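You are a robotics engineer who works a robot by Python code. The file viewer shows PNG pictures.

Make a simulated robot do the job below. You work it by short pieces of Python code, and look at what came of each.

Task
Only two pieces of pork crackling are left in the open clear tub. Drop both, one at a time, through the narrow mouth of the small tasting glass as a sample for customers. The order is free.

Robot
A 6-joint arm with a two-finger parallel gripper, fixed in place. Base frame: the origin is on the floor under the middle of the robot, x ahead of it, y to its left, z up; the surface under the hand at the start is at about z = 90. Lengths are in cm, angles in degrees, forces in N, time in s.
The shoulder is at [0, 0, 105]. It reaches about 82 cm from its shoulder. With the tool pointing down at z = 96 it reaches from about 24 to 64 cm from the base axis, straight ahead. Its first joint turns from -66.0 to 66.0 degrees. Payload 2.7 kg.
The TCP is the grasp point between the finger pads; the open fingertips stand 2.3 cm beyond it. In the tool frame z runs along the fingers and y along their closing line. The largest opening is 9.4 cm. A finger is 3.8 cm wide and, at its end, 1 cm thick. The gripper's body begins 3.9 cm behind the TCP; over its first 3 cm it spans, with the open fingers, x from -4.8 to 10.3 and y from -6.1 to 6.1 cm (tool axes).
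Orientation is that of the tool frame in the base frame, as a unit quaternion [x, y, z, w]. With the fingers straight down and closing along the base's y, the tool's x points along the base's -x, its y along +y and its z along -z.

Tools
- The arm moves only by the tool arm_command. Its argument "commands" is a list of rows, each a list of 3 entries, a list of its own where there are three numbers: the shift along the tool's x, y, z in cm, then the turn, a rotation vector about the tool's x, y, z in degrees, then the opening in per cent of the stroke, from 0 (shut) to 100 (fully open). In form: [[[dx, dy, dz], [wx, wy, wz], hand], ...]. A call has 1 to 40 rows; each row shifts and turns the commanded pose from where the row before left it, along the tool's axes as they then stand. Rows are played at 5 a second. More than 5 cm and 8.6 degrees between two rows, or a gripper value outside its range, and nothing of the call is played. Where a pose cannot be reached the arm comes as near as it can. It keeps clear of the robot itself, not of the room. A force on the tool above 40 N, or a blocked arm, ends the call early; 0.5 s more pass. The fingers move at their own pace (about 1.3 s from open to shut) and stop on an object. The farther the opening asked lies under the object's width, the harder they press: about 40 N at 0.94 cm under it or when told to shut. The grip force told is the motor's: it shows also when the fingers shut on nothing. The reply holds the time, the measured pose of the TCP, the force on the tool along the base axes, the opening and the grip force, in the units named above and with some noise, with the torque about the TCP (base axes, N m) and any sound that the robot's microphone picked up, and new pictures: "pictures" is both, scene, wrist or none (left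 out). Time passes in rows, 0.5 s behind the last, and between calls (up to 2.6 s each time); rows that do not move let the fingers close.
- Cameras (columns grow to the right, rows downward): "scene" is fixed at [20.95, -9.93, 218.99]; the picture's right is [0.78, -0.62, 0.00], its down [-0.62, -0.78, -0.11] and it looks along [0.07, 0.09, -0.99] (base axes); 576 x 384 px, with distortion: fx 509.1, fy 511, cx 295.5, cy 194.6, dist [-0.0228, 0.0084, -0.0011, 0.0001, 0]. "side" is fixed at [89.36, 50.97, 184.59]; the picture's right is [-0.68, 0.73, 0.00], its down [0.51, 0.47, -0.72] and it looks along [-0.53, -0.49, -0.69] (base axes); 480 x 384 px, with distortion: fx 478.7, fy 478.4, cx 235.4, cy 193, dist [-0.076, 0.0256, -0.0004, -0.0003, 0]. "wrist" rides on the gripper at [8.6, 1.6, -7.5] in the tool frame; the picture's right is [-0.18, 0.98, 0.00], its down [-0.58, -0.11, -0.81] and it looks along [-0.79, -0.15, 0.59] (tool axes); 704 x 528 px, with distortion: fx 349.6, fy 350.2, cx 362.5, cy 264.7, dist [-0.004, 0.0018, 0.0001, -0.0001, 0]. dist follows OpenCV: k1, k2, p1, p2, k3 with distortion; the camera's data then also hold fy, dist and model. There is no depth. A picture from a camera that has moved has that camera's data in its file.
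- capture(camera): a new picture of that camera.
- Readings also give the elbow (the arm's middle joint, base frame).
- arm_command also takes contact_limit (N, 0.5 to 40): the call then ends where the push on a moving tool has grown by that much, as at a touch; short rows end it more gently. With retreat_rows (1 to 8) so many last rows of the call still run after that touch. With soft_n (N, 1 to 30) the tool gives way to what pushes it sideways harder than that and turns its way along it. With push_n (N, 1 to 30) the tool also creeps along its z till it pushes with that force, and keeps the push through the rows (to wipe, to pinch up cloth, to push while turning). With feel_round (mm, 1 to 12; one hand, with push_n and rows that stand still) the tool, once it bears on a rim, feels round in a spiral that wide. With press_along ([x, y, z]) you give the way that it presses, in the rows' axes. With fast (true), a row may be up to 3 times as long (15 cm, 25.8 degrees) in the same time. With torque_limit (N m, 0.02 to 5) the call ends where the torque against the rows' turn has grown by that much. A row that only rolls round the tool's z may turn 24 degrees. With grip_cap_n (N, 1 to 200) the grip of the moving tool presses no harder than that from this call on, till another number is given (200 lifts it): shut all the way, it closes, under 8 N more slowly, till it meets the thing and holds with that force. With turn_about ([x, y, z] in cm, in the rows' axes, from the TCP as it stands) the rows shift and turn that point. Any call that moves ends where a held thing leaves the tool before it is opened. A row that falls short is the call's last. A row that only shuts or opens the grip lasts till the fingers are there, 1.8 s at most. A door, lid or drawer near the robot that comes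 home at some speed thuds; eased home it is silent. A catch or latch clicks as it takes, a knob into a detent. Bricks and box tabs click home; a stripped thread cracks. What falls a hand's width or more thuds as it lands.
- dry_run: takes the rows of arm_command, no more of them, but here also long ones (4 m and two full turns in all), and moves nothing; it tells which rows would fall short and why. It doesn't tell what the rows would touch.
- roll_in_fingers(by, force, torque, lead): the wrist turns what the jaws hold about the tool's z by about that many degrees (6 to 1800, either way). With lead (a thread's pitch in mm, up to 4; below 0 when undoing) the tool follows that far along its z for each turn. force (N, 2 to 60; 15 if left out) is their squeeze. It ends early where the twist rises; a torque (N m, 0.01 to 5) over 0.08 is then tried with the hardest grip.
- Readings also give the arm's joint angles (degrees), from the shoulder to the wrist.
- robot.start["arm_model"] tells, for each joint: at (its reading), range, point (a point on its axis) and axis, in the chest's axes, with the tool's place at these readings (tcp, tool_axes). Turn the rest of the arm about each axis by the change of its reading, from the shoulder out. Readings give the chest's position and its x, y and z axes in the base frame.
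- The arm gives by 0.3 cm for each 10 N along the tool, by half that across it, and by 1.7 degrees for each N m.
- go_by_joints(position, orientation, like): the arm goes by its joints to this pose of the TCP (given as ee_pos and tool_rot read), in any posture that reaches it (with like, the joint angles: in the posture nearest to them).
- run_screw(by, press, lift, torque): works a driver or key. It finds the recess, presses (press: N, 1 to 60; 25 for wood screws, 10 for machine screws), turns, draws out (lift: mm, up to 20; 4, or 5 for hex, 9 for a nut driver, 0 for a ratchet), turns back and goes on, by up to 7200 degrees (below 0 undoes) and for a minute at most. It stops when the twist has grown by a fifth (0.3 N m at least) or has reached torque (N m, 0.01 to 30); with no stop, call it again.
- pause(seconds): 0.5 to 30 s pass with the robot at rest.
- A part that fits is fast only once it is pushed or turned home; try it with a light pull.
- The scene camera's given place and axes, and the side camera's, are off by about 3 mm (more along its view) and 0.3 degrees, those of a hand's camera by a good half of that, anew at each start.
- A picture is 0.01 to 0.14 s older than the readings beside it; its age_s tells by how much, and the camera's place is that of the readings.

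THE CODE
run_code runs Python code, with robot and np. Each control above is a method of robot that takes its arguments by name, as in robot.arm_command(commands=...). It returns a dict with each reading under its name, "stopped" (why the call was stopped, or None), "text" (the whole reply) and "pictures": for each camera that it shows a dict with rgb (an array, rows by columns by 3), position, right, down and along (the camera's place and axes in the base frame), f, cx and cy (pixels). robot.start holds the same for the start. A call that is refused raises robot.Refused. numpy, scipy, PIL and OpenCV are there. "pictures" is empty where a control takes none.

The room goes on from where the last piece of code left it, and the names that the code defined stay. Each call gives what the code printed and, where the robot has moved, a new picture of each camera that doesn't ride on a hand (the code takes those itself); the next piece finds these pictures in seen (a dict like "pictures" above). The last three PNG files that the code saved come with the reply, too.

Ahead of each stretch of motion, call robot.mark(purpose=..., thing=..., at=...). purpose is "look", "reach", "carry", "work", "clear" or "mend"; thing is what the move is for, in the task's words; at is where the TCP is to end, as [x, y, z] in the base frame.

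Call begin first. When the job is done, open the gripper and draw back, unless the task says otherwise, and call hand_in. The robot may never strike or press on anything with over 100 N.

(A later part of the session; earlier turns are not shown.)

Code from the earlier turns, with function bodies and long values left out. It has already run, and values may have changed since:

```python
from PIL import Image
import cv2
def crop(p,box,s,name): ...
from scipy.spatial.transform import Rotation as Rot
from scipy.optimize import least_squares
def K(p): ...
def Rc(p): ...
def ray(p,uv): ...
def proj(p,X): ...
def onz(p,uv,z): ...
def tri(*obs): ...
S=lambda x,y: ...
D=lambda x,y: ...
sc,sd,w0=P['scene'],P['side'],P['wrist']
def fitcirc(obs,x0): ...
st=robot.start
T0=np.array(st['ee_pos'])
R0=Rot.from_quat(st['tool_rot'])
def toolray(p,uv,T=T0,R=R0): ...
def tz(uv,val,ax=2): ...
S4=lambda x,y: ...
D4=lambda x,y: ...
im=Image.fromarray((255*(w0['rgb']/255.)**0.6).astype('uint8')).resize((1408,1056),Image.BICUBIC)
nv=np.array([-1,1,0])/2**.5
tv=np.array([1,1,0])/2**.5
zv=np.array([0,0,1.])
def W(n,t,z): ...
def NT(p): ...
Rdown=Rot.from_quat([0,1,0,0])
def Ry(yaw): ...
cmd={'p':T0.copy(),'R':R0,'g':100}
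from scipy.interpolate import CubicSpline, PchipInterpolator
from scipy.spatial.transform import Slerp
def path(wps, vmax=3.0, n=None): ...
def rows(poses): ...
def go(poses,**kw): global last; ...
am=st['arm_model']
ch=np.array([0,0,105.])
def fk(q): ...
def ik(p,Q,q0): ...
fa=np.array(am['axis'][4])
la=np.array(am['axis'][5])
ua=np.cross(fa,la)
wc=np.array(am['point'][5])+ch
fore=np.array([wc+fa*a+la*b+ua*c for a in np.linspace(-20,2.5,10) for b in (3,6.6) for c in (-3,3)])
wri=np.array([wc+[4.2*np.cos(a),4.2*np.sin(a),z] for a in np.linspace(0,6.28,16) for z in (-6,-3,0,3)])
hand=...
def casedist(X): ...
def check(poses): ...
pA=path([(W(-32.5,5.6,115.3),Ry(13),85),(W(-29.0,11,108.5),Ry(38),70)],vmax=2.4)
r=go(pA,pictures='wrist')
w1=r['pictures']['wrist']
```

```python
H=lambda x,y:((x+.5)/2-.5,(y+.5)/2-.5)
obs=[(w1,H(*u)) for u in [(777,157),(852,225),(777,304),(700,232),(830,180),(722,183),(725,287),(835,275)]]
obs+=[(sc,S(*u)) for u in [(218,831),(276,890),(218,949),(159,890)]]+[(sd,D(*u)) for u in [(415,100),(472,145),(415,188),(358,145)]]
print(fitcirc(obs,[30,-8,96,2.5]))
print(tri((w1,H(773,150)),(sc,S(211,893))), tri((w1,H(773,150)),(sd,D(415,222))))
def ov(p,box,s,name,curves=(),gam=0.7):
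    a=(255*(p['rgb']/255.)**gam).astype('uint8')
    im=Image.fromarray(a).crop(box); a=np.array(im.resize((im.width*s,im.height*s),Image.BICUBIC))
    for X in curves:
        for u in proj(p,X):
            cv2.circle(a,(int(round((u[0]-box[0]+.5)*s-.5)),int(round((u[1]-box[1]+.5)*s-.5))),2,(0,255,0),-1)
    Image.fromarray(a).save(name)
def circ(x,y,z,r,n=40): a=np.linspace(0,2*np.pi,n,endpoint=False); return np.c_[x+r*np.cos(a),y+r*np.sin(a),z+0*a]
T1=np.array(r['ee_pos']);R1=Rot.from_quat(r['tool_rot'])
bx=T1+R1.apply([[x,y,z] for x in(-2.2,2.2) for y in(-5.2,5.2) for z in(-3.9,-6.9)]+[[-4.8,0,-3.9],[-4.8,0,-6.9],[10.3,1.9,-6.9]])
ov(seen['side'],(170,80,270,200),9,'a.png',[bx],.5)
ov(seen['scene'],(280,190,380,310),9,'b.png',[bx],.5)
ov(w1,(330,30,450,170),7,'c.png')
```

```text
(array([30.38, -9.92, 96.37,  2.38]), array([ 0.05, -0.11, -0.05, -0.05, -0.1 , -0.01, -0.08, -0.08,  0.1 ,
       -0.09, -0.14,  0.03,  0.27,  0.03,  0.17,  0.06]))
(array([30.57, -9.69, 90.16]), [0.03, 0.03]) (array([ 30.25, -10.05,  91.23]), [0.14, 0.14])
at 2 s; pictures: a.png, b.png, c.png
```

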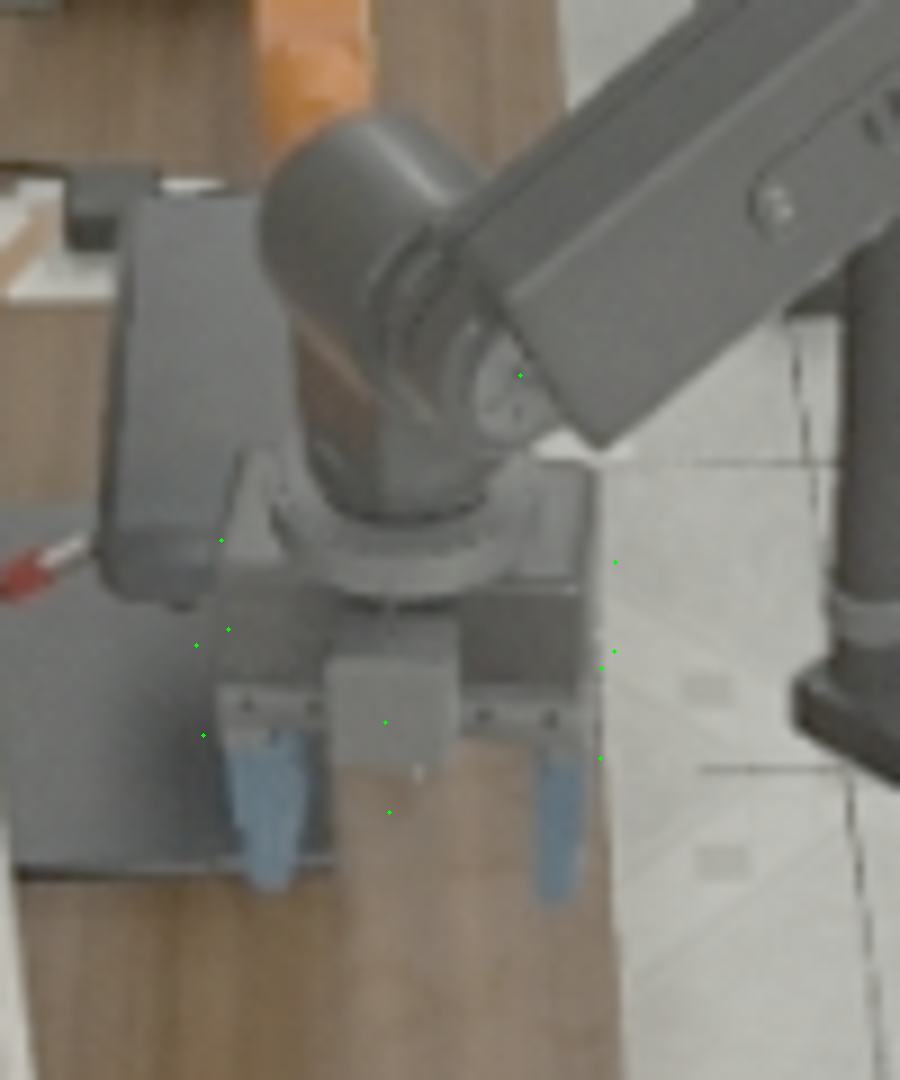

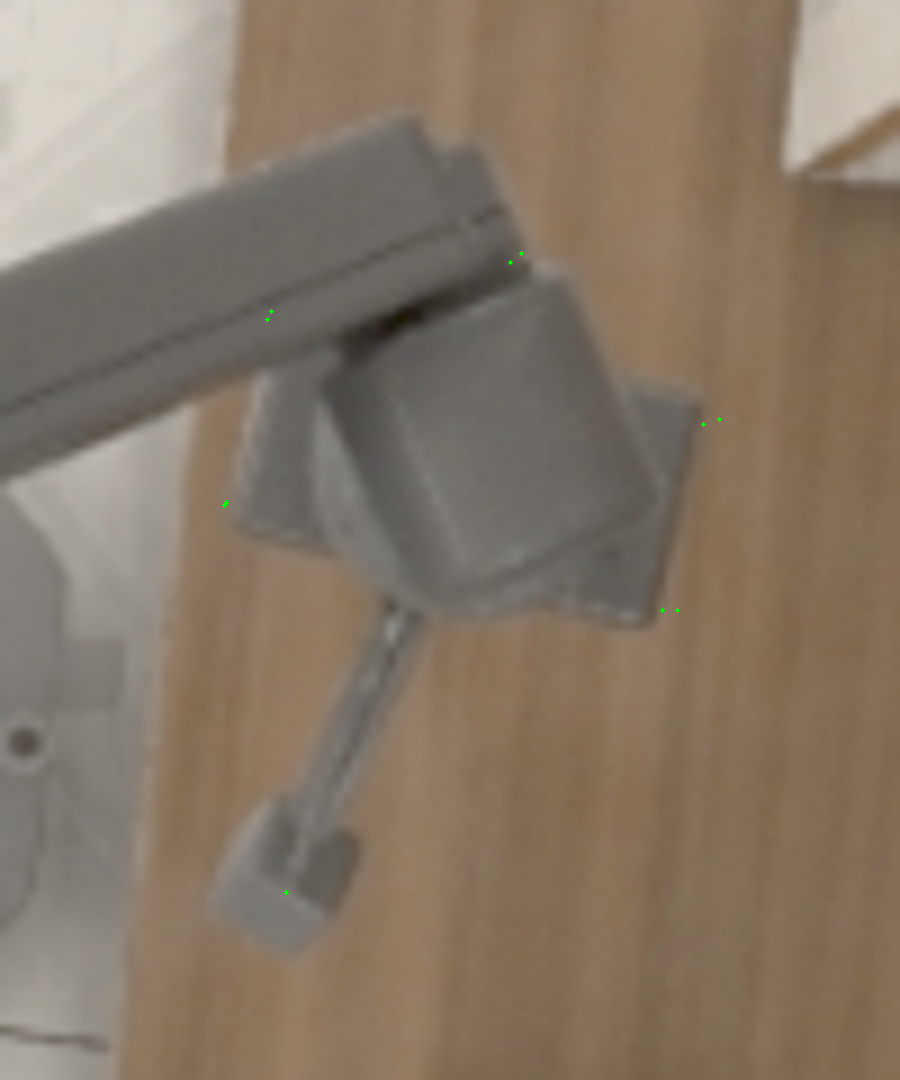

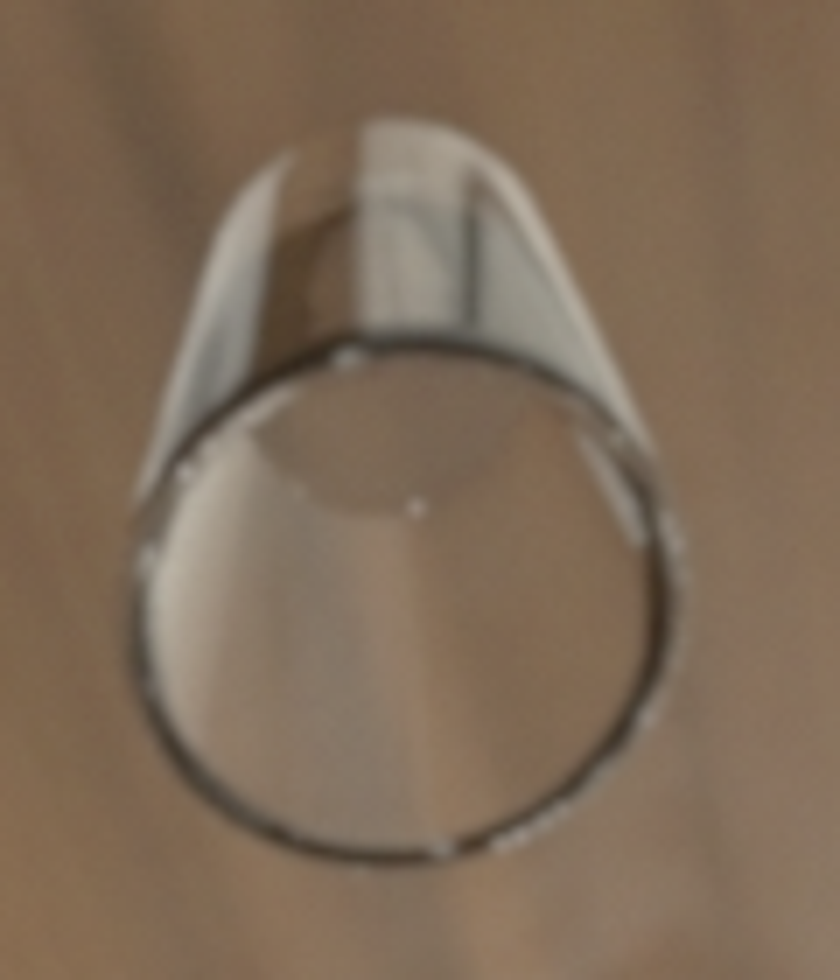

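```python
pB=path([(W(-29.3,22,105.2),Ry(39),64),(W(-29.9,35,102.8),Ry(40),58)],vmax=3.2)
check(pB)
r=go(pB,pictures='wrist'); w2=r['pictures']['wrist']; Image.fromarray(w2['rgb']).resize((1408,1056),Image.BICUBIC).save('c.png')
```

```text
[ 28.62 -12.41 108.34] [ 14.  -3.   0. 120.  -0.  64. -53.] [np.float64(6.2), np.float64(4.1), np.float64(8.0)]
[ 29.54 -11.53 107.89] [ 12.  -2.   0. 119.  -0.  63. -51.] [np.float64(6.4), np.float64(3.5), np.float64(7.2)]
[ 30.93 -10.19 107.25] [ 10.  -0.  -0. 118.  -0.  62. -48.] [np.float64(6.8), np.float64(3.5), np.float64(5.5)]
[ 32.7   -8.51 106.5 ] [  6.   2.   0. 117.  -0.  61. -45.] [np.float64(7.4), np.float64(3.8), np.float64(3.6)]
[ 34.73  -6.61 105.72] [  3.   6.  -0. 114.  -0.  60. -42.] [np.float64(8.0), np.float64(4.2), np.float64(2.9)]
[ 36.89  -4.58 105.01] [ -1.   9.  -0. 111.  -0.  59. -39.] [np.float64(8.6), np.float64(4.7), np.float64(2.8)]
[ 39.09  -2.56 104.36] [ -3.  13.   0. 108.  -0.  59. -36.] [np.float64(8.8), np.float64(4.8), np.float64(2.7)]
[ 41.18  -0.64 103.8 ] [ -6.  17.  -0. 104.  -0.  60. -34.] [np.float64(8.8), np.float64(4.7), np.float64(2.5)]
[ 43.04   1.04 103.36] [ -8.  20.  -0. 100.  -0.  60. -32.] [np.float64(8.9), np.float64(4.6), np.float64(2.4)]
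[ 44.53   2.39 103.05] [ -9.  23.   0.  96.  -0.  61. -31.] [np.float64(8.9), np.float64(4.5), np.float64(2.3)]
[ 45.53   3.28 102.86] [-10.  25.   0.  94.  -0.  62. -30.] [np.float64(8.9), np.float64(4.4), np.float64(2.2)]
[ 45.89   3.61 102.8 ] [-11.  25.   0.  93.  -0.  62. -30.] [np.float64(8.9), np.float64(4.4), np.float64(2.2)]
time: 5.5
ee_pos: [45.97, 3.6, 102.74]
tool_rot: [-0.344, 0.939, 0.0, -0.001]
contact_force: [0.0, 0.1, -1.3]
wrist_torque: [0.0, 0.02, -0.02]
width: 5.39
grip_force: 0.0
joint angles: [-10.6, 25.5, 0.0, 92.8, 0.0, 61.8, -29.6]
elbow: [16.12, 2.76, 132.86]
joints allow a turn about the tool's z of: [200.0, -140.0]
chest position: [0.01, 0.08, 105.05]
chest axes: [[1.0, 0.0, 0.0], [0.0, 1.0, 0.0], [0.0, 0.0, 1.0]]
cmd [ 45.89   3.61 102.8 ] err [ 0.08 -0.01 -0.06] [-0.04  0.11  0.24]
at 6 s; pictures: scene, side, c.png
```

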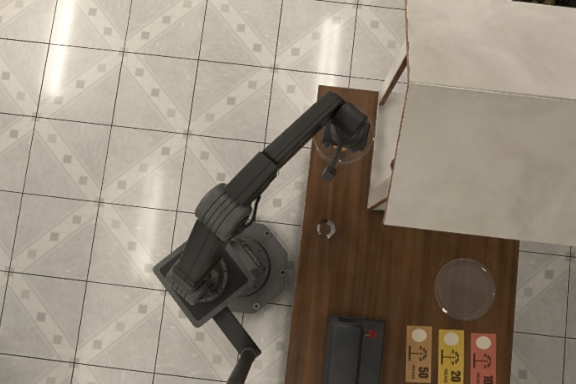

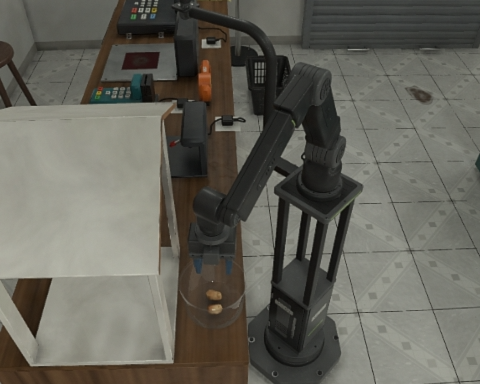

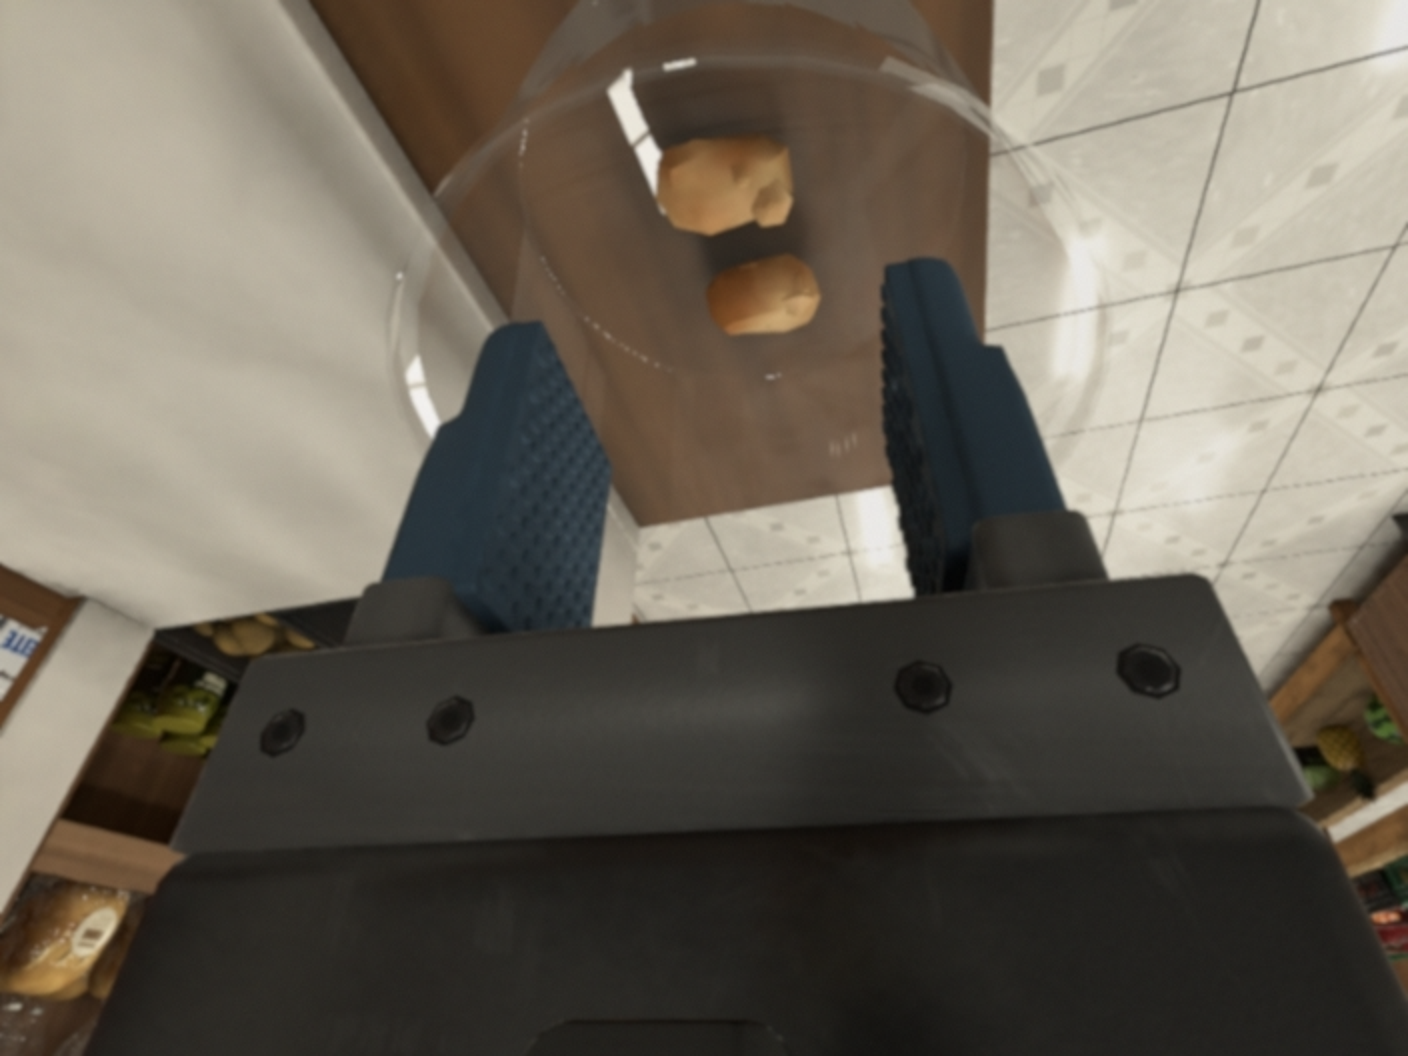

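```python
print('near',tri((w2,H(725,184)),(w1,H(838,531)),(w0,(654,113))), tri((w2,H(725,184)),(sd,D(385,630)),(sc,S(302,397))))
print('far',tri((w2,H(763,295)),(w1,H(851,562)),(w0,(672,130))), tri((w2,H(763,295)),(sd,D(391,714)),(sc,S(304,309))))
obs=[(w2,H(*u)) for u in [(680,62),(437,192),(397,275),(393,380),(890,72),(1000,138),(1105,300),(1085,420)]]
obs2=[(sc,S(*u)) for u in [(320,141),(503,330),(425,467),(320,499),(165,412),(139,330),(200,185),(450,195)]]+[(sd,D(*u)) for u in [(380,387),(225,447),(174,540),(215,665),(340,722),(530,665),(575,560),(520,443)]]
tub,res=fitcirc(obs+obs2,[47,5,99,7]);print(tub,res,NT(tub[:3]))
# outlines
near=[(660,165),(668,148),(700,138),(765,137),(789,147),(793,200),(785,221),(765,227),(752,221),(712,235),(678,228),(658,200)]
far=[(707,295),(718,274),(745,263),(785,254),(810,268),(820,297),(812,318),(790,332),(730,335),(714,320)]
for o in(near,far): print(np.array([NT(onz(w2,H(*u),91.8))[:2] for u in o]).T)
print('floor edge',np.array([NT(onz(w2,H(*u),90.8))[:2] for u in [(524,140),(545,262),(600,328),(660,366),(772,377)]]).T)
# top-down rectified
def rect(p,z,n0,t0,half,s=50):
    g=(np.arange(2*half*s)-half*s)/s
    N,T=np.meshgrid(n0-g,t0-g); X=N.reshape(-1,1)*nv+T.reshape(-1,1)*tv+z*zv
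    u=proj(p,X).reshape(len(g),len(g),2).astype('float32'); return cv2.remap(p['rgb'],u[...,0],u[...,1],cv2.INTER_CUBIC)
Image.fromarray(rect(w2,91.8,-30,37.5,5,90)).save('a.png')
ov(w1,(390,240,455,300),14,'b.png')
ov(w2,(170,0,580,280),3,'c.png',[circ(*tub),circ(tub[0],tub[1],90.8,6.3)])
```

```text
near (array([46.28,  3.91, 92.29]), [0.11, 0.08, 0.09]) (array([46.55,  4.15, 91.67]), [0.09, 0.03, 0.11])
far (array([48.68,  6.59, 92.2 ]), [0.12, 0.13, 0.16]) (array([49.03,  6.97, 91.58]), [0.12, 0.07, 0.16])
[47.73  5.28 99.28  7.34] [ 0.04  0.07  0.02  0.    0.1  -0.    0.09  0.14 -0.03 -0.11 -0.15 -0.09
  0.01  0.01  0.   -0.07  0.14  0.09  0.05  0.08  0.01  0.07 -0.18 -0.29] [-30.02  37.48  99.28]
[[-31.41 -31.07 -30.21 -28.62 -28.08 -28.25 -28.58 -29.15 -29.46 -30.65
  -31.51 -31.78]
 [ 34.76  34.41  34.39  34.81  35.21  36.6   37.13  37.16  36.89  36.99
   36.54  35.63]]
[[-31.35 -30.83 -29.97 -28.78 -28.16 -28.04 -28.4  -29.18 -31.06 -31.4 ]
 [ 38.84  38.23  38.09  38.12  38.77  39.83  40.52  40.87  40.46  39.77]]
floor edge [[-34.9  -36.04 -35.4  -34.01 -30.28]
 [ 33.61  37.04  39.77  41.85  43.41]]
at 6 s; pictures: a.png, b.png, c.png
```

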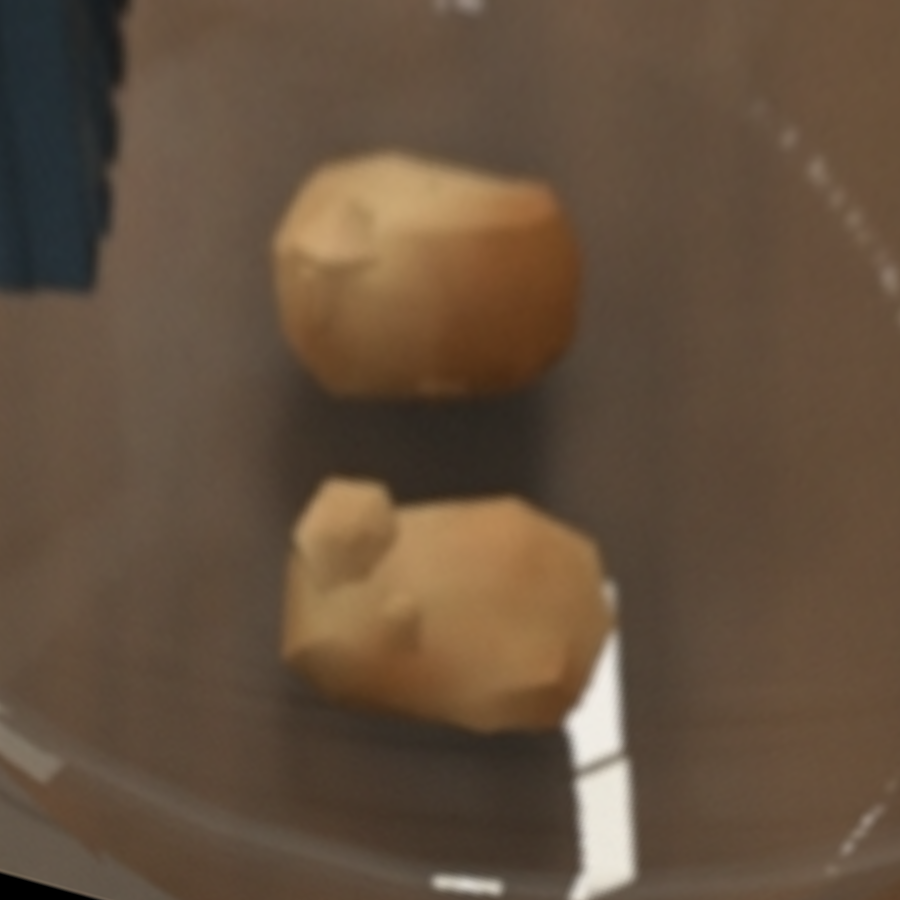

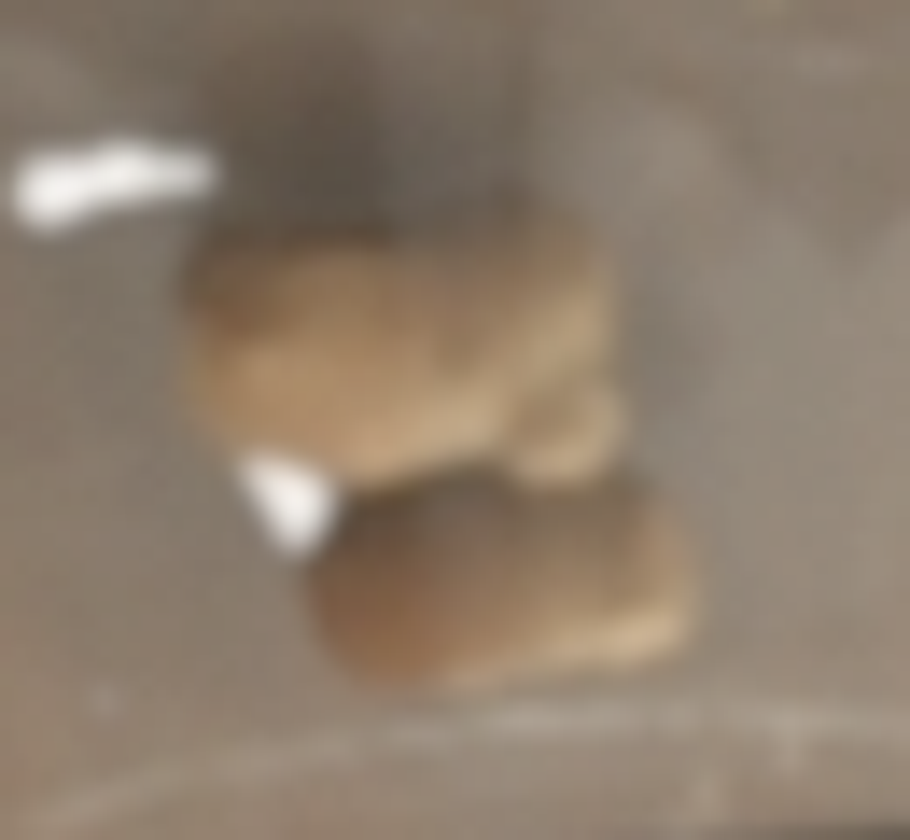

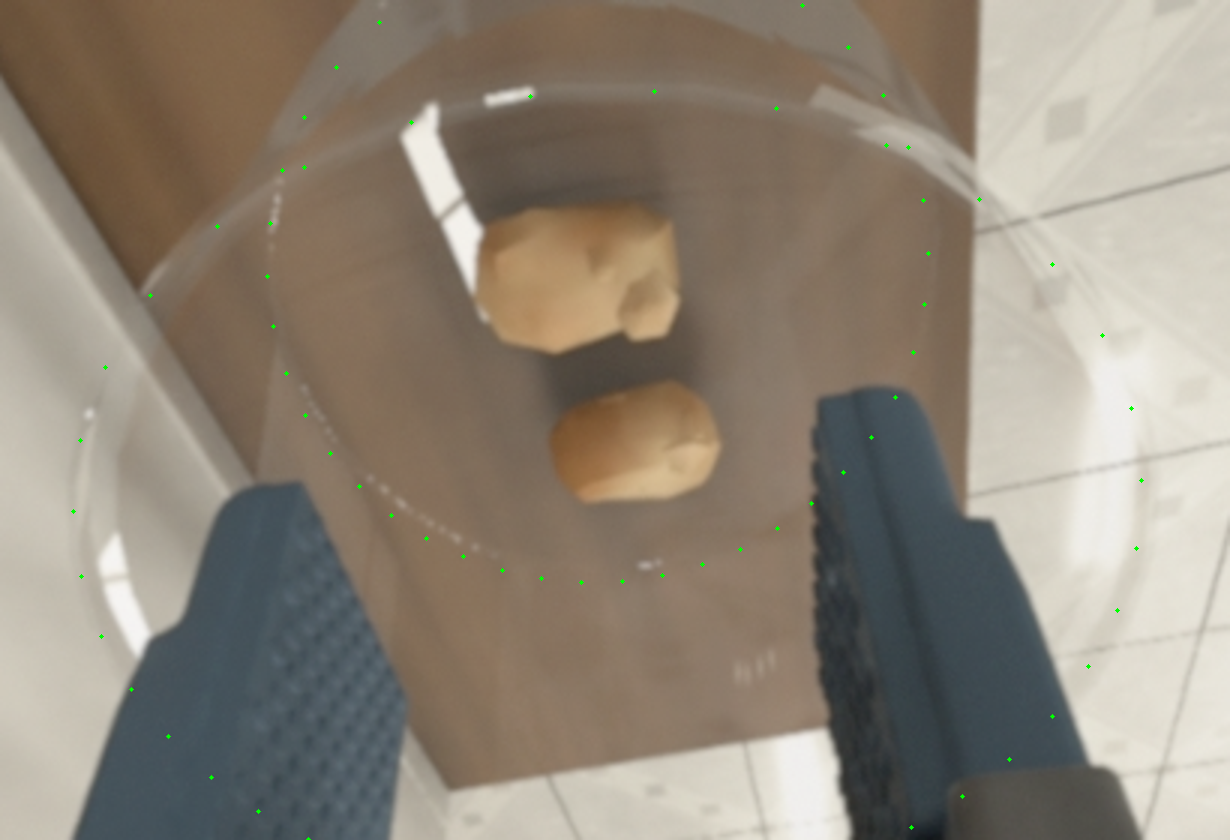

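```python
robot.mark(purpose='reach',thing='first piece of pork crackling',at=[float(v) for v in W(-29.78,39.0,93.4)])
pC=path([(W(-29.8,38.3,99.8),Ry(42),55),(W(-29.78,39.0,96.2),Ry(42),53)],vmax=2.2)
r=go(pC,pictures='wrist'); w3=r['pictures']['wrist']; Image.fromarray(w3['rgb']).resize((1408,1056),Image.BICUBIC).save('c.png')
ov(seen['side'],(160,220,270,340),8,'a.png',[],.6)
```

```text
time: 7.1
ee_pos: [48.66, 6.68, 96.27]
tool_rot: [-0.358, 0.934, 0.001, -0.002]
contact_force: [-0.3, 0.5, -0.2]
wrist_torque: [-0.02, -0.03, -0.01]
width: 5.05
grip_force: 0.0
joint angles: [-13.5, 35.8, 0.0, 89.0, 0.0, 55.4, -28.5]
elbow: [20.39, 4.84, 129.23]
joints allow a turn about the tool's z of: [200.0, -140.0]
chest position: [0.01, 0.08, 105.05]
chest axes: [[1.0, 0.0, 0.0], [0.0, 1.0, 0.0], [0.0, 0.0, 1.0]]
cmd [48.63  6.52 96.2 ] err [0.03 0.16 0.07] [ 0.02  0.25 -0.06]
at 7 s; pictures: scene, side, c.png, a.png
```

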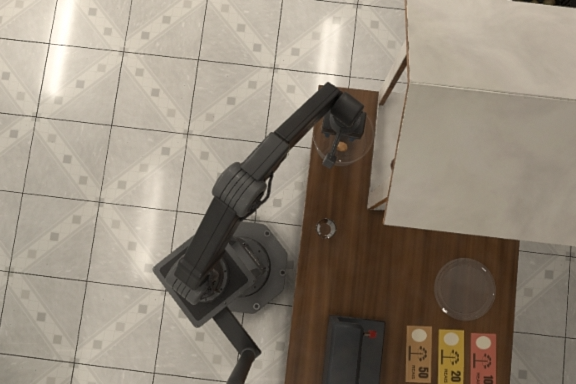

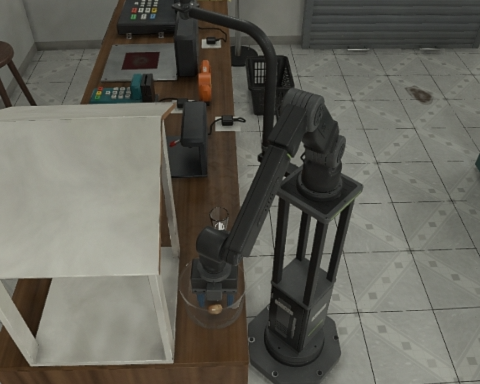

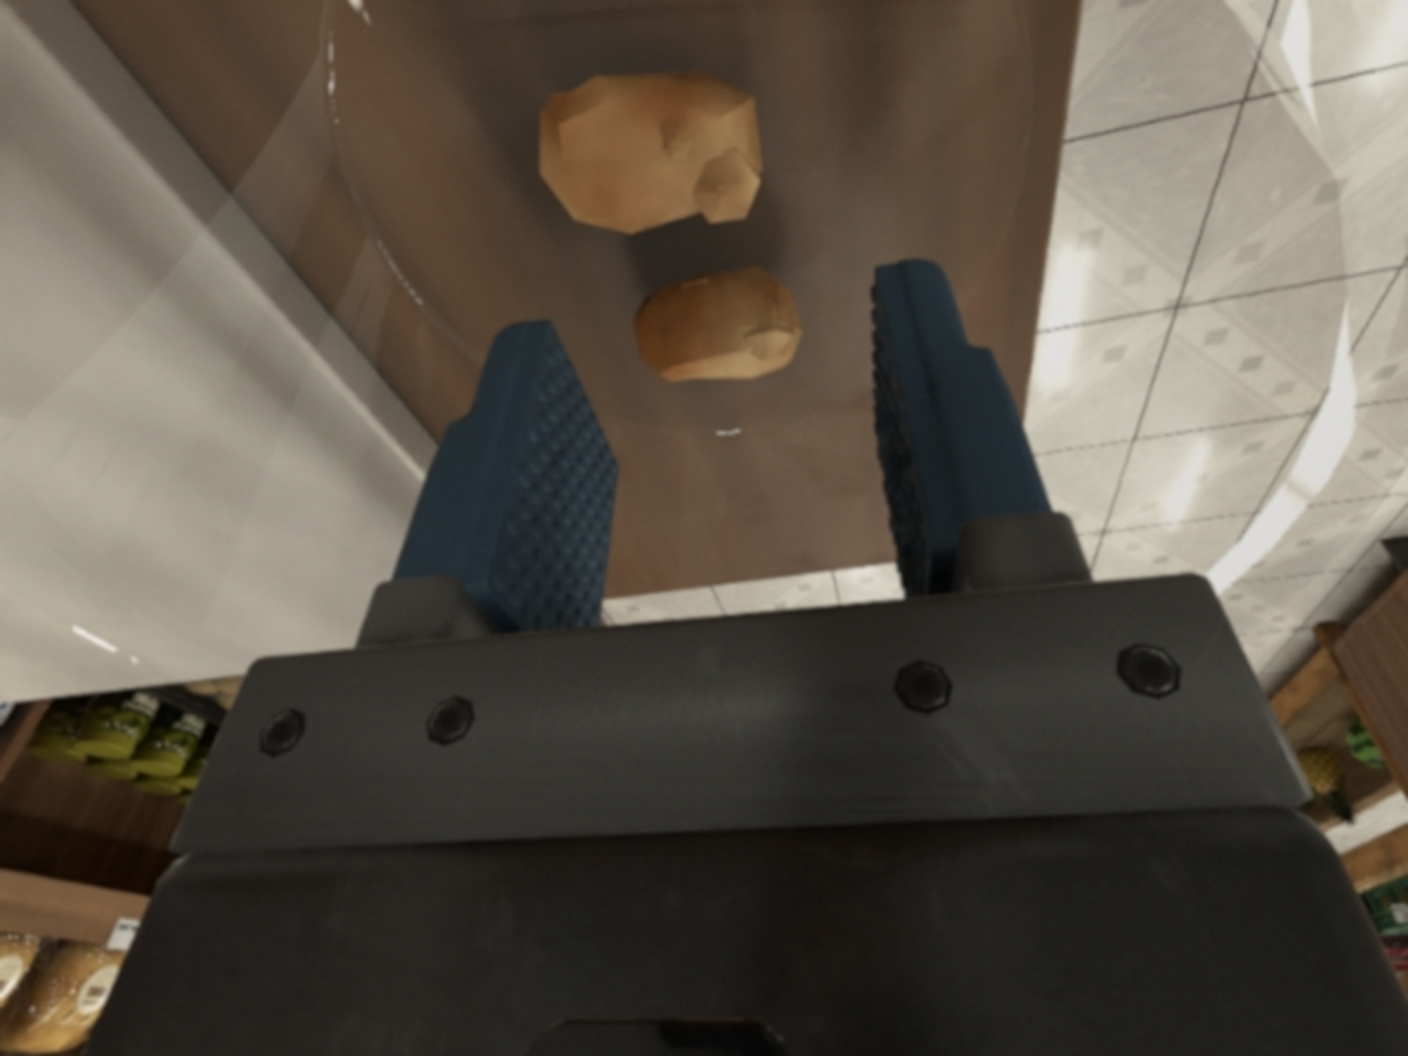

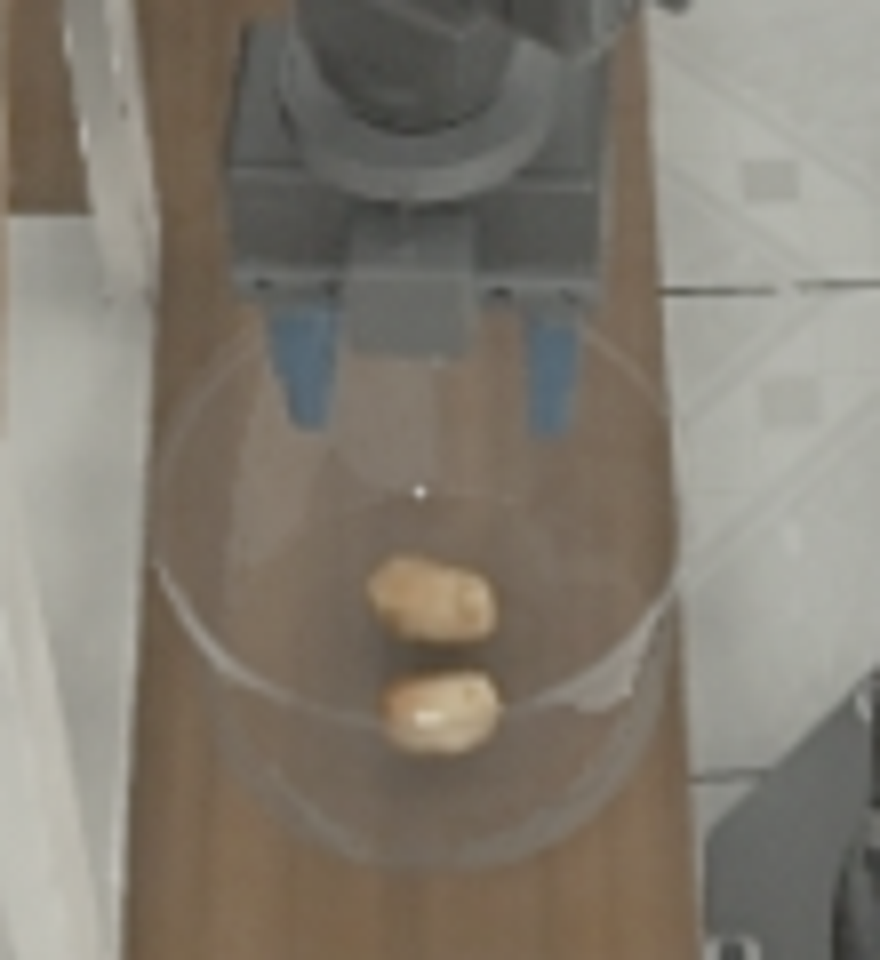

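```python
def pt(name,*o):
    X,e=tri(*o);print(name,NT(X),e)
pt('near',(w2,H(725,184)),(w3,H(650,150)))
pt('far',(w2,H(763,295)),(w3,H(718,325)))
pt('far',(w2,H(763,295)),(w3,H(718,325)),(w1,H(851,562)))
pt('far',(w3,H(718,325)),(sd,D(391,714)))
pt('far end -',(w2,H(707,295)),(w3,H(635,325)))
pt('far end +',(w2,H(820,297)),(w3,H(802,328)))
pt('near corner',(w2,H(789,147)),(w3,H(754,99)))
pt('near top',(w2,H(712,235)),(w3,H(630,233)))
pt('table corner',(w2,H(640,526)),(w1,H(592,356)))
for z in (90.3,90.6,90.9):
    print(z,[round(np.linalg.norm((onz(w3,H(*u),z)-tub[:3])[:2]),2) for u in [(331,45),(331,85),(380,245),(420,300),(728,432)]],[round(np.linalg.norm((onz(w2,H(*u),z)-tub[:3])[:2]),2) for u in [(524,140),(545,262),(600,328),(660,366),(772,377)]])
T3=np.array(r['ee_pos']);R3=Rot.from_quat(r['tool_rot']);print(NT(T3))
tips=T3+R3.apply([[x,y,2.3] for x in(-1.9,0,1.9) for y in(-2.5,2.5,-3.5,3.5)])
ov(w3,(180,0,580,300),3,'c.png',[tips,tips-[0,0,2.9]])
ov(seen['side'],(160,220,270,340),8,'a.png',[circ(*tub)],.6)
ov(seen['scene'],(300,80,390,180),10,'b.png',[circ(*tub)],.6)
```

```text
near [-29.9   35.56  92.18] [0.07, 0.07]
far [-29.48  38.16  93.49] [0.03, 0.03]
far [-29.77  39.24  91.98] [0.1, 0.06, 0.1]
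far [-29.79  39.56  91.64] [0.03, 0.03]
far end - [-31.13  38.27  92.77] [0.07, 0.07]
far end + [-27.99  38.33  93.86] [0.02, 0.02]
near corner [-28.25  36.31  89.53] [0.08, 0.08]
near top [-30.41  36.2   93.32] [0.07, 0.07]
table corner [ -8.14 -21.13 149.33] [2.02, 2.02]
90.3 [np.float64(6.34), np.float64(6.37), np.float64(6.44), np.float64(6.43), np.float64(6.56)] [np.float64(6.27), np.float64(6.24), np.float64(6.17), np.float64(6.32), np.float64(6.37)]
90.6 [np.float64(6.25), np.float64(6.26), np.float64(6.26), np.float64(6.21), np.float64(6.26)] [np.float64(6.25), np.float64(6.12), np.float64(5.98), np.float64(6.08), np.float64(6.11)]
90.9 [np.float64(6.16), np.float64(6.16), np.float64(6.08), np.float64(6.0), np.float64(5.95)] [np.float64(6.22), np.float64(5.99), np.float64(5.78), np.float64(5.83), np.float64(5.85)]
[-29.68  39.13  96.27]
at 7 s; pictures: c.png, a.png, b.png
```

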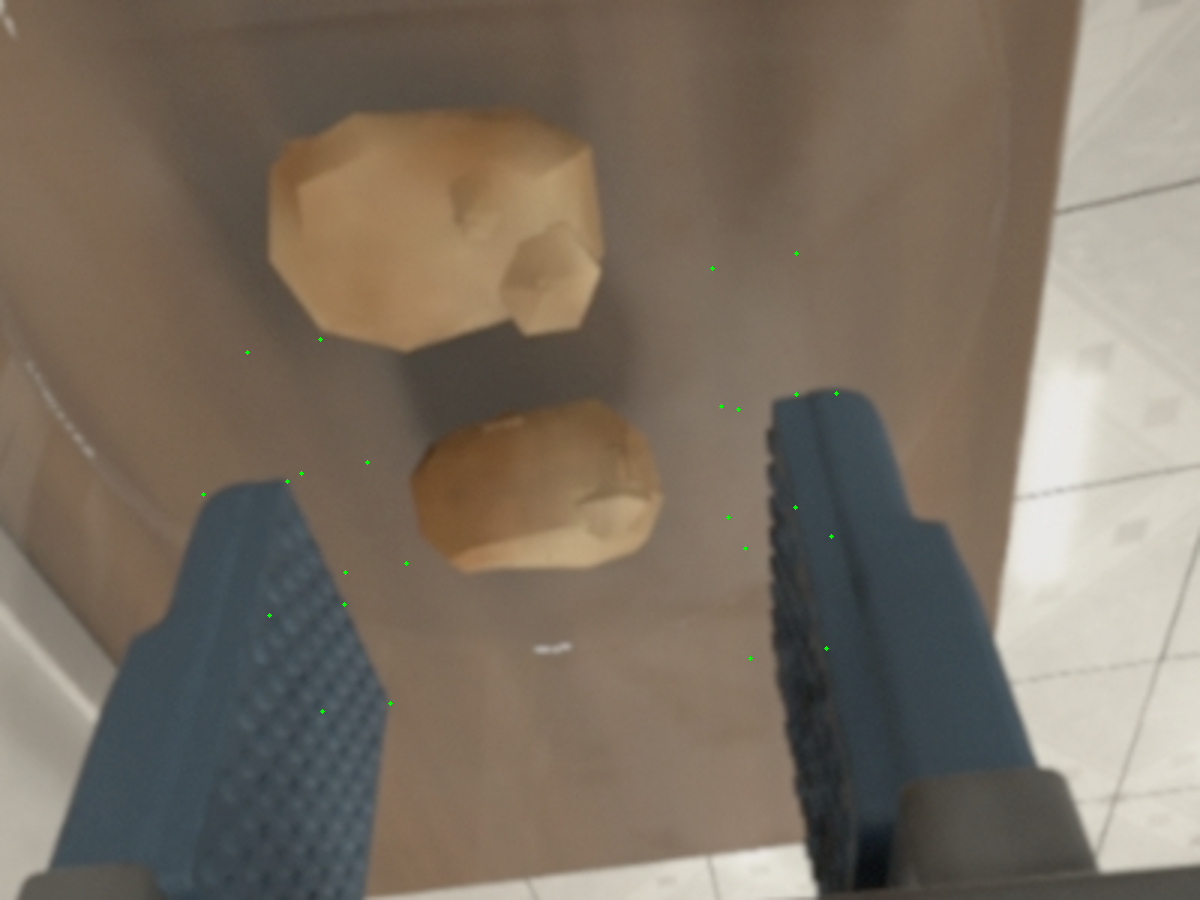

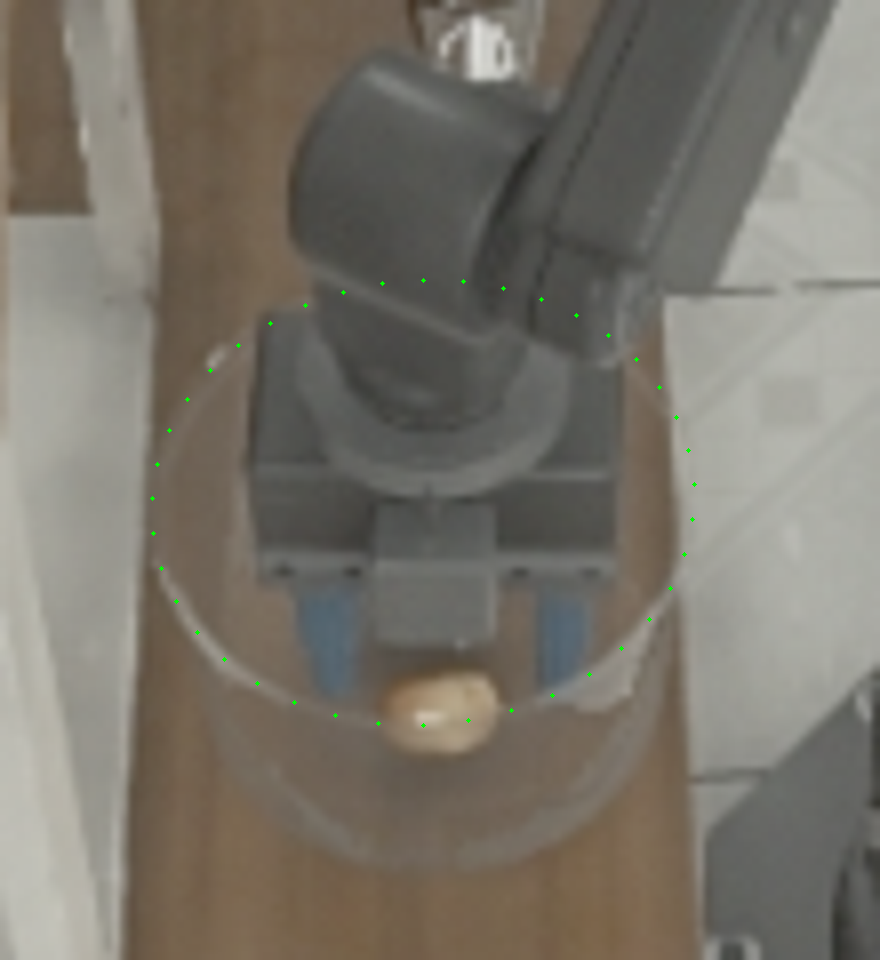

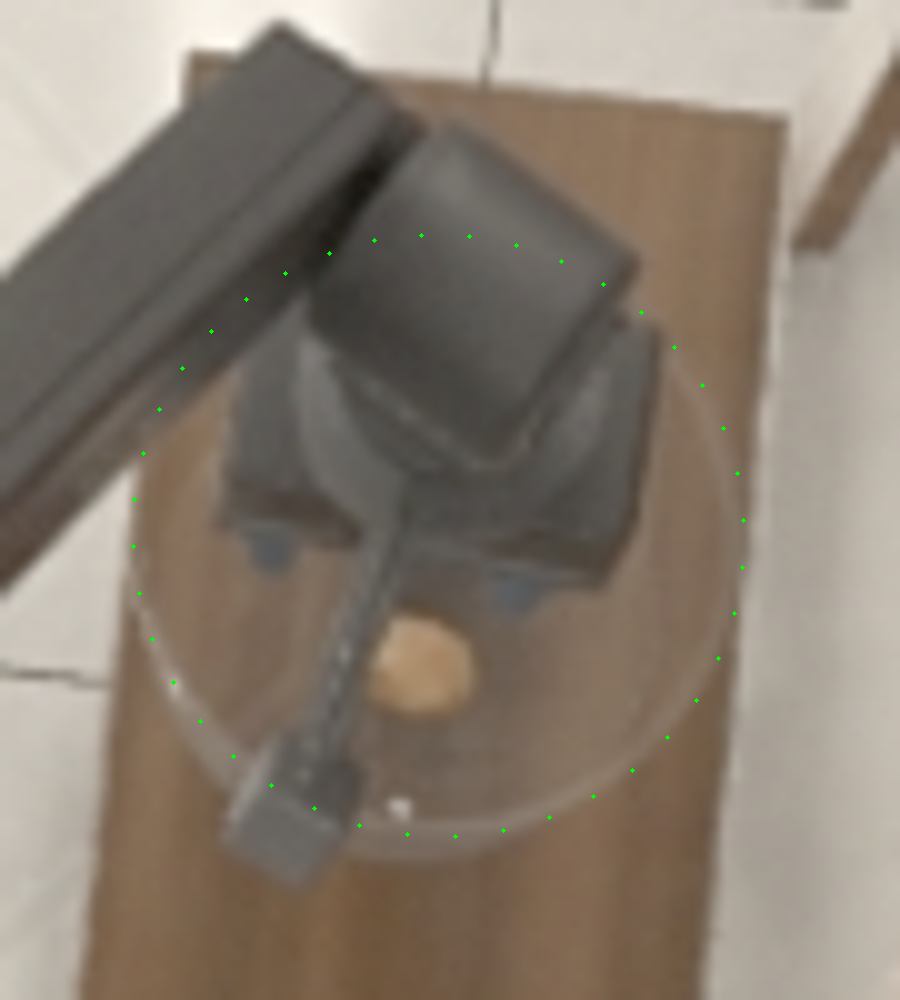

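```python
pD=path([(W(-29.83,38.95,93.3),Ry(42),53)],n=6)
r=go(pD,contact_limit=4,pictures='wrist'); w4=r['pictures']['wrist']; ov(w4,(150,0,600,320),2,'b.png')
if not r['stopped']:
    r=go([(cmd['p'],cmd['R'],0)],grip_cap_n=7,pictures='wrist'); w5=r['pictures']['wrist']; ov(w5,(150,0,600,320),2,'c.png')
```

```text
time: 8.9
ee_pos: [48.62, 6.51, 93.21]
tool_rot: [-0.358, 0.934, 0.001, -0.001]
contact_force: [0.0, 0.3, 0.3]
wrist_torque: [0.02, 0.02, -0.02]
width: 5.05
grip_force: 0.1
joint angles: [-13.4, 38.5, 0.0, 90.2, 0.0, 51.5, -28.6]
elbow: [21.49, 5.09, 128.4]
joints allow a turn about the tool's z of: [200.0, -140.0]
chest position: [0.01, 0.08, 105.05]
chest axes: [[1.0, 0.0, 0.0], [0.0, 1.0, 0.0], [0.0, 0.0, 1.0]]
cmd [48.63  6.45 93.3 ] err [-0.01  0.06 -0.09] [ 0.07  0.15 -0.06]
time: 10.8
ee_pos: [48.62, 6.51, 93.18]
tool_rot: [-0.358, 0.934, 0.001, -0.001]
contact_force: [0.1, 0.8, -0.2]
mean force: [0.05, 0.06, 0.18]
wrist_torque: [0.0, 0.0, -0.03]
width: 3.3
grip_force: 9.4
joint angles: [-13.4, 38.5, 0.0, 90.2, 0.0, 51.5, -28.6]
elbow: [21.49, 5.09, 128.4]
joints allow a turn about the tool's z of: [200.0, -140.0]
chest position: [0.01, 0.08, 105.05]
chest axes: [[1.0, 0.0, 0.0], [0.0, 1.0, 0.0], [0.0, 0.0, 1.0]]
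cmd [48.63  6.45 93.3 ] err [-0.01  0.06 -0.12] [ 0.07  0.15 -0.06]
at 11 s; pictures: scene, side, b.png, c.png
```

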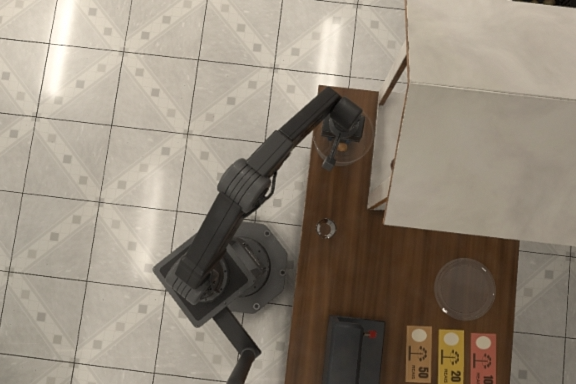

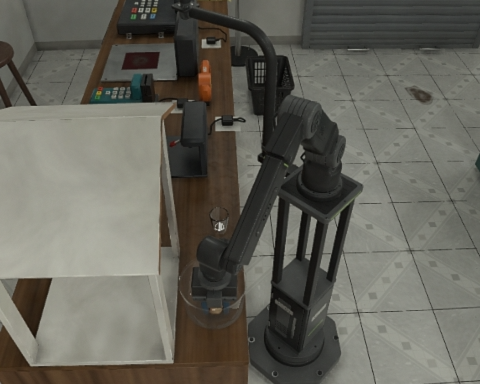

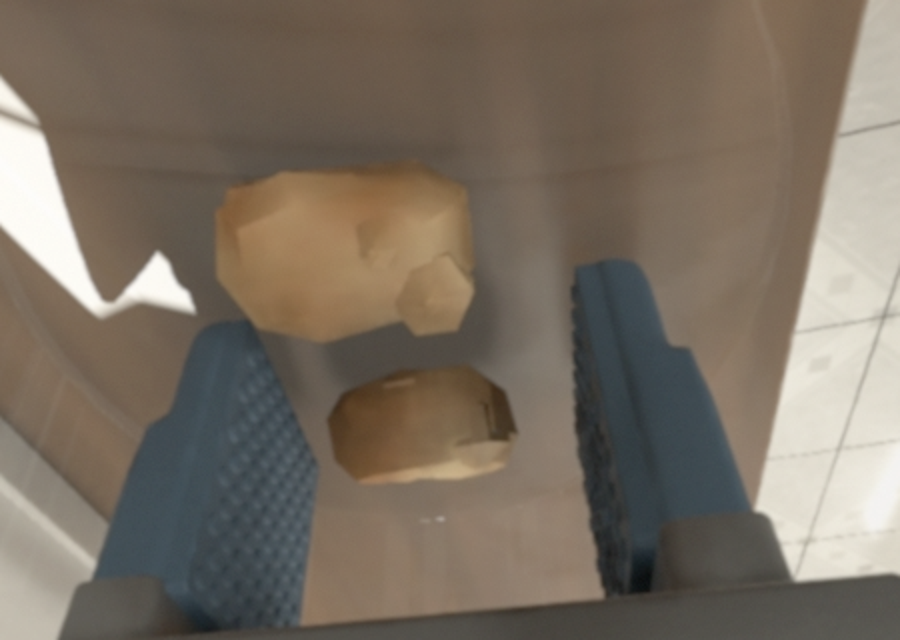

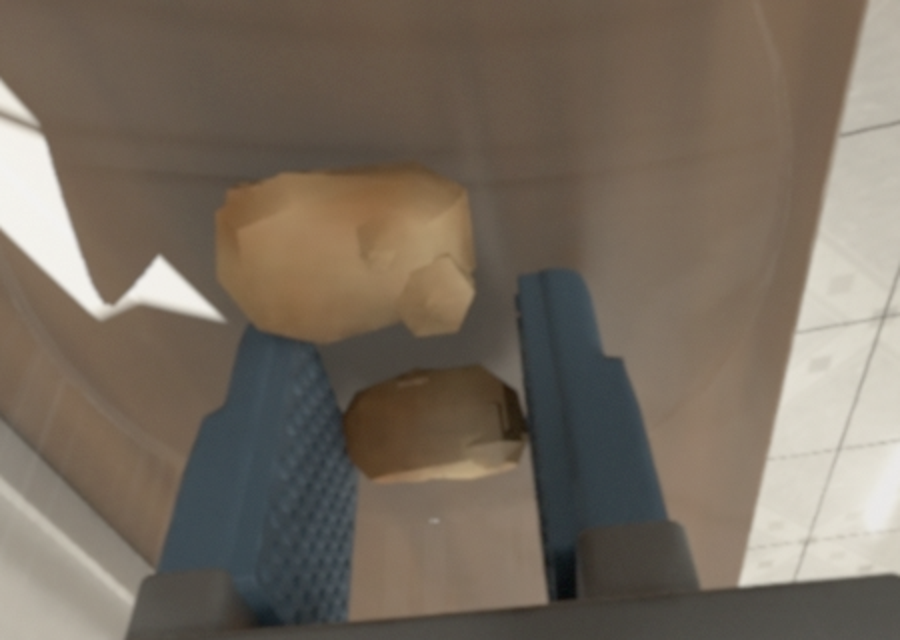

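```python
robot.mark(purpose='carry',thing='first piece of pork crackling',at=[float(v) for v in W(-28.48,14.05,99.0)])
pE=path([(W(-29.83,38.9,96.8),Ry(42),0),(W(-29.8,37.6,101.3),Ry(42),0),(W(-29.5,33,103.8),Ry(42),0),(W(-29,26,103.8),Ry(42),0),(W(-28.55,17,102.2),Ry(42),0),(W(-28.48,14.05,100.3),Ry(42),0)],vmax=3.0)
print(np.array([NT(p[0]) for p in pE]))
r=go(pE,pictures='wrist'); w6=r['pictures']['wrist']; ov(w6,(230,20,480,300),4,'c.png',[circ(30.38,-9.92,96.37,2.33)])
```

```text
[[-29.83  38.95  93.64]
 [-29.83  38.94  94.58]
 [-29.83  38.92  96.04]
 [-29.83  38.78  97.97]
 [-29.81  38.11 100.29]
 [-29.76  36.83 102.14]
 [-29.58  34.2  103.6 ]
 [-29.39  31.4  103.8 ]
 [-29.16  28.46 103.8 ]
 [-28.97  25.56 103.79]
 [-28.81  22.78 103.56]
 [-28.68  20.22 103.08]
 [-28.58  18.03 102.51]
 [-28.53  16.31 101.91]
 [-28.5   15.08 101.11]
 [-28.48  14.32 100.51]
 [-28.48  14.05 100.3 ]]
time: 14.5
ee_pos: [30.1, -10.09, 100.37]
tool_rot: [-0.358, 0.934, 0.001, -0.001]
contact_force: [-0.4, 0.9, 0.4]
wrist_torque: [-0.03, 0.04, 0.01]
width: 3.28
grip_force: 9.2
joint angles: [9.8, 5.0, 0.0, 126.5, 0.0, 48.6, -51.8]
elbow: [5.46, -1.15, 136.39]
joints allow a turn about the tool's z of: [220.0, -120.0]
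chest position: [0.01, 0.08, 105.05]
chest axes: [[1.0, 0.0, 0.0], [0.0, 1.0, 0.0], [0.0, 0.0, 1.0]]
cmd [ 30.07 -10.2  100.3 ] err [0.03 0.11 0.07] [ 0.07  0.15 -0.06]
at 15 s; pictures: scene, side, c.png
```

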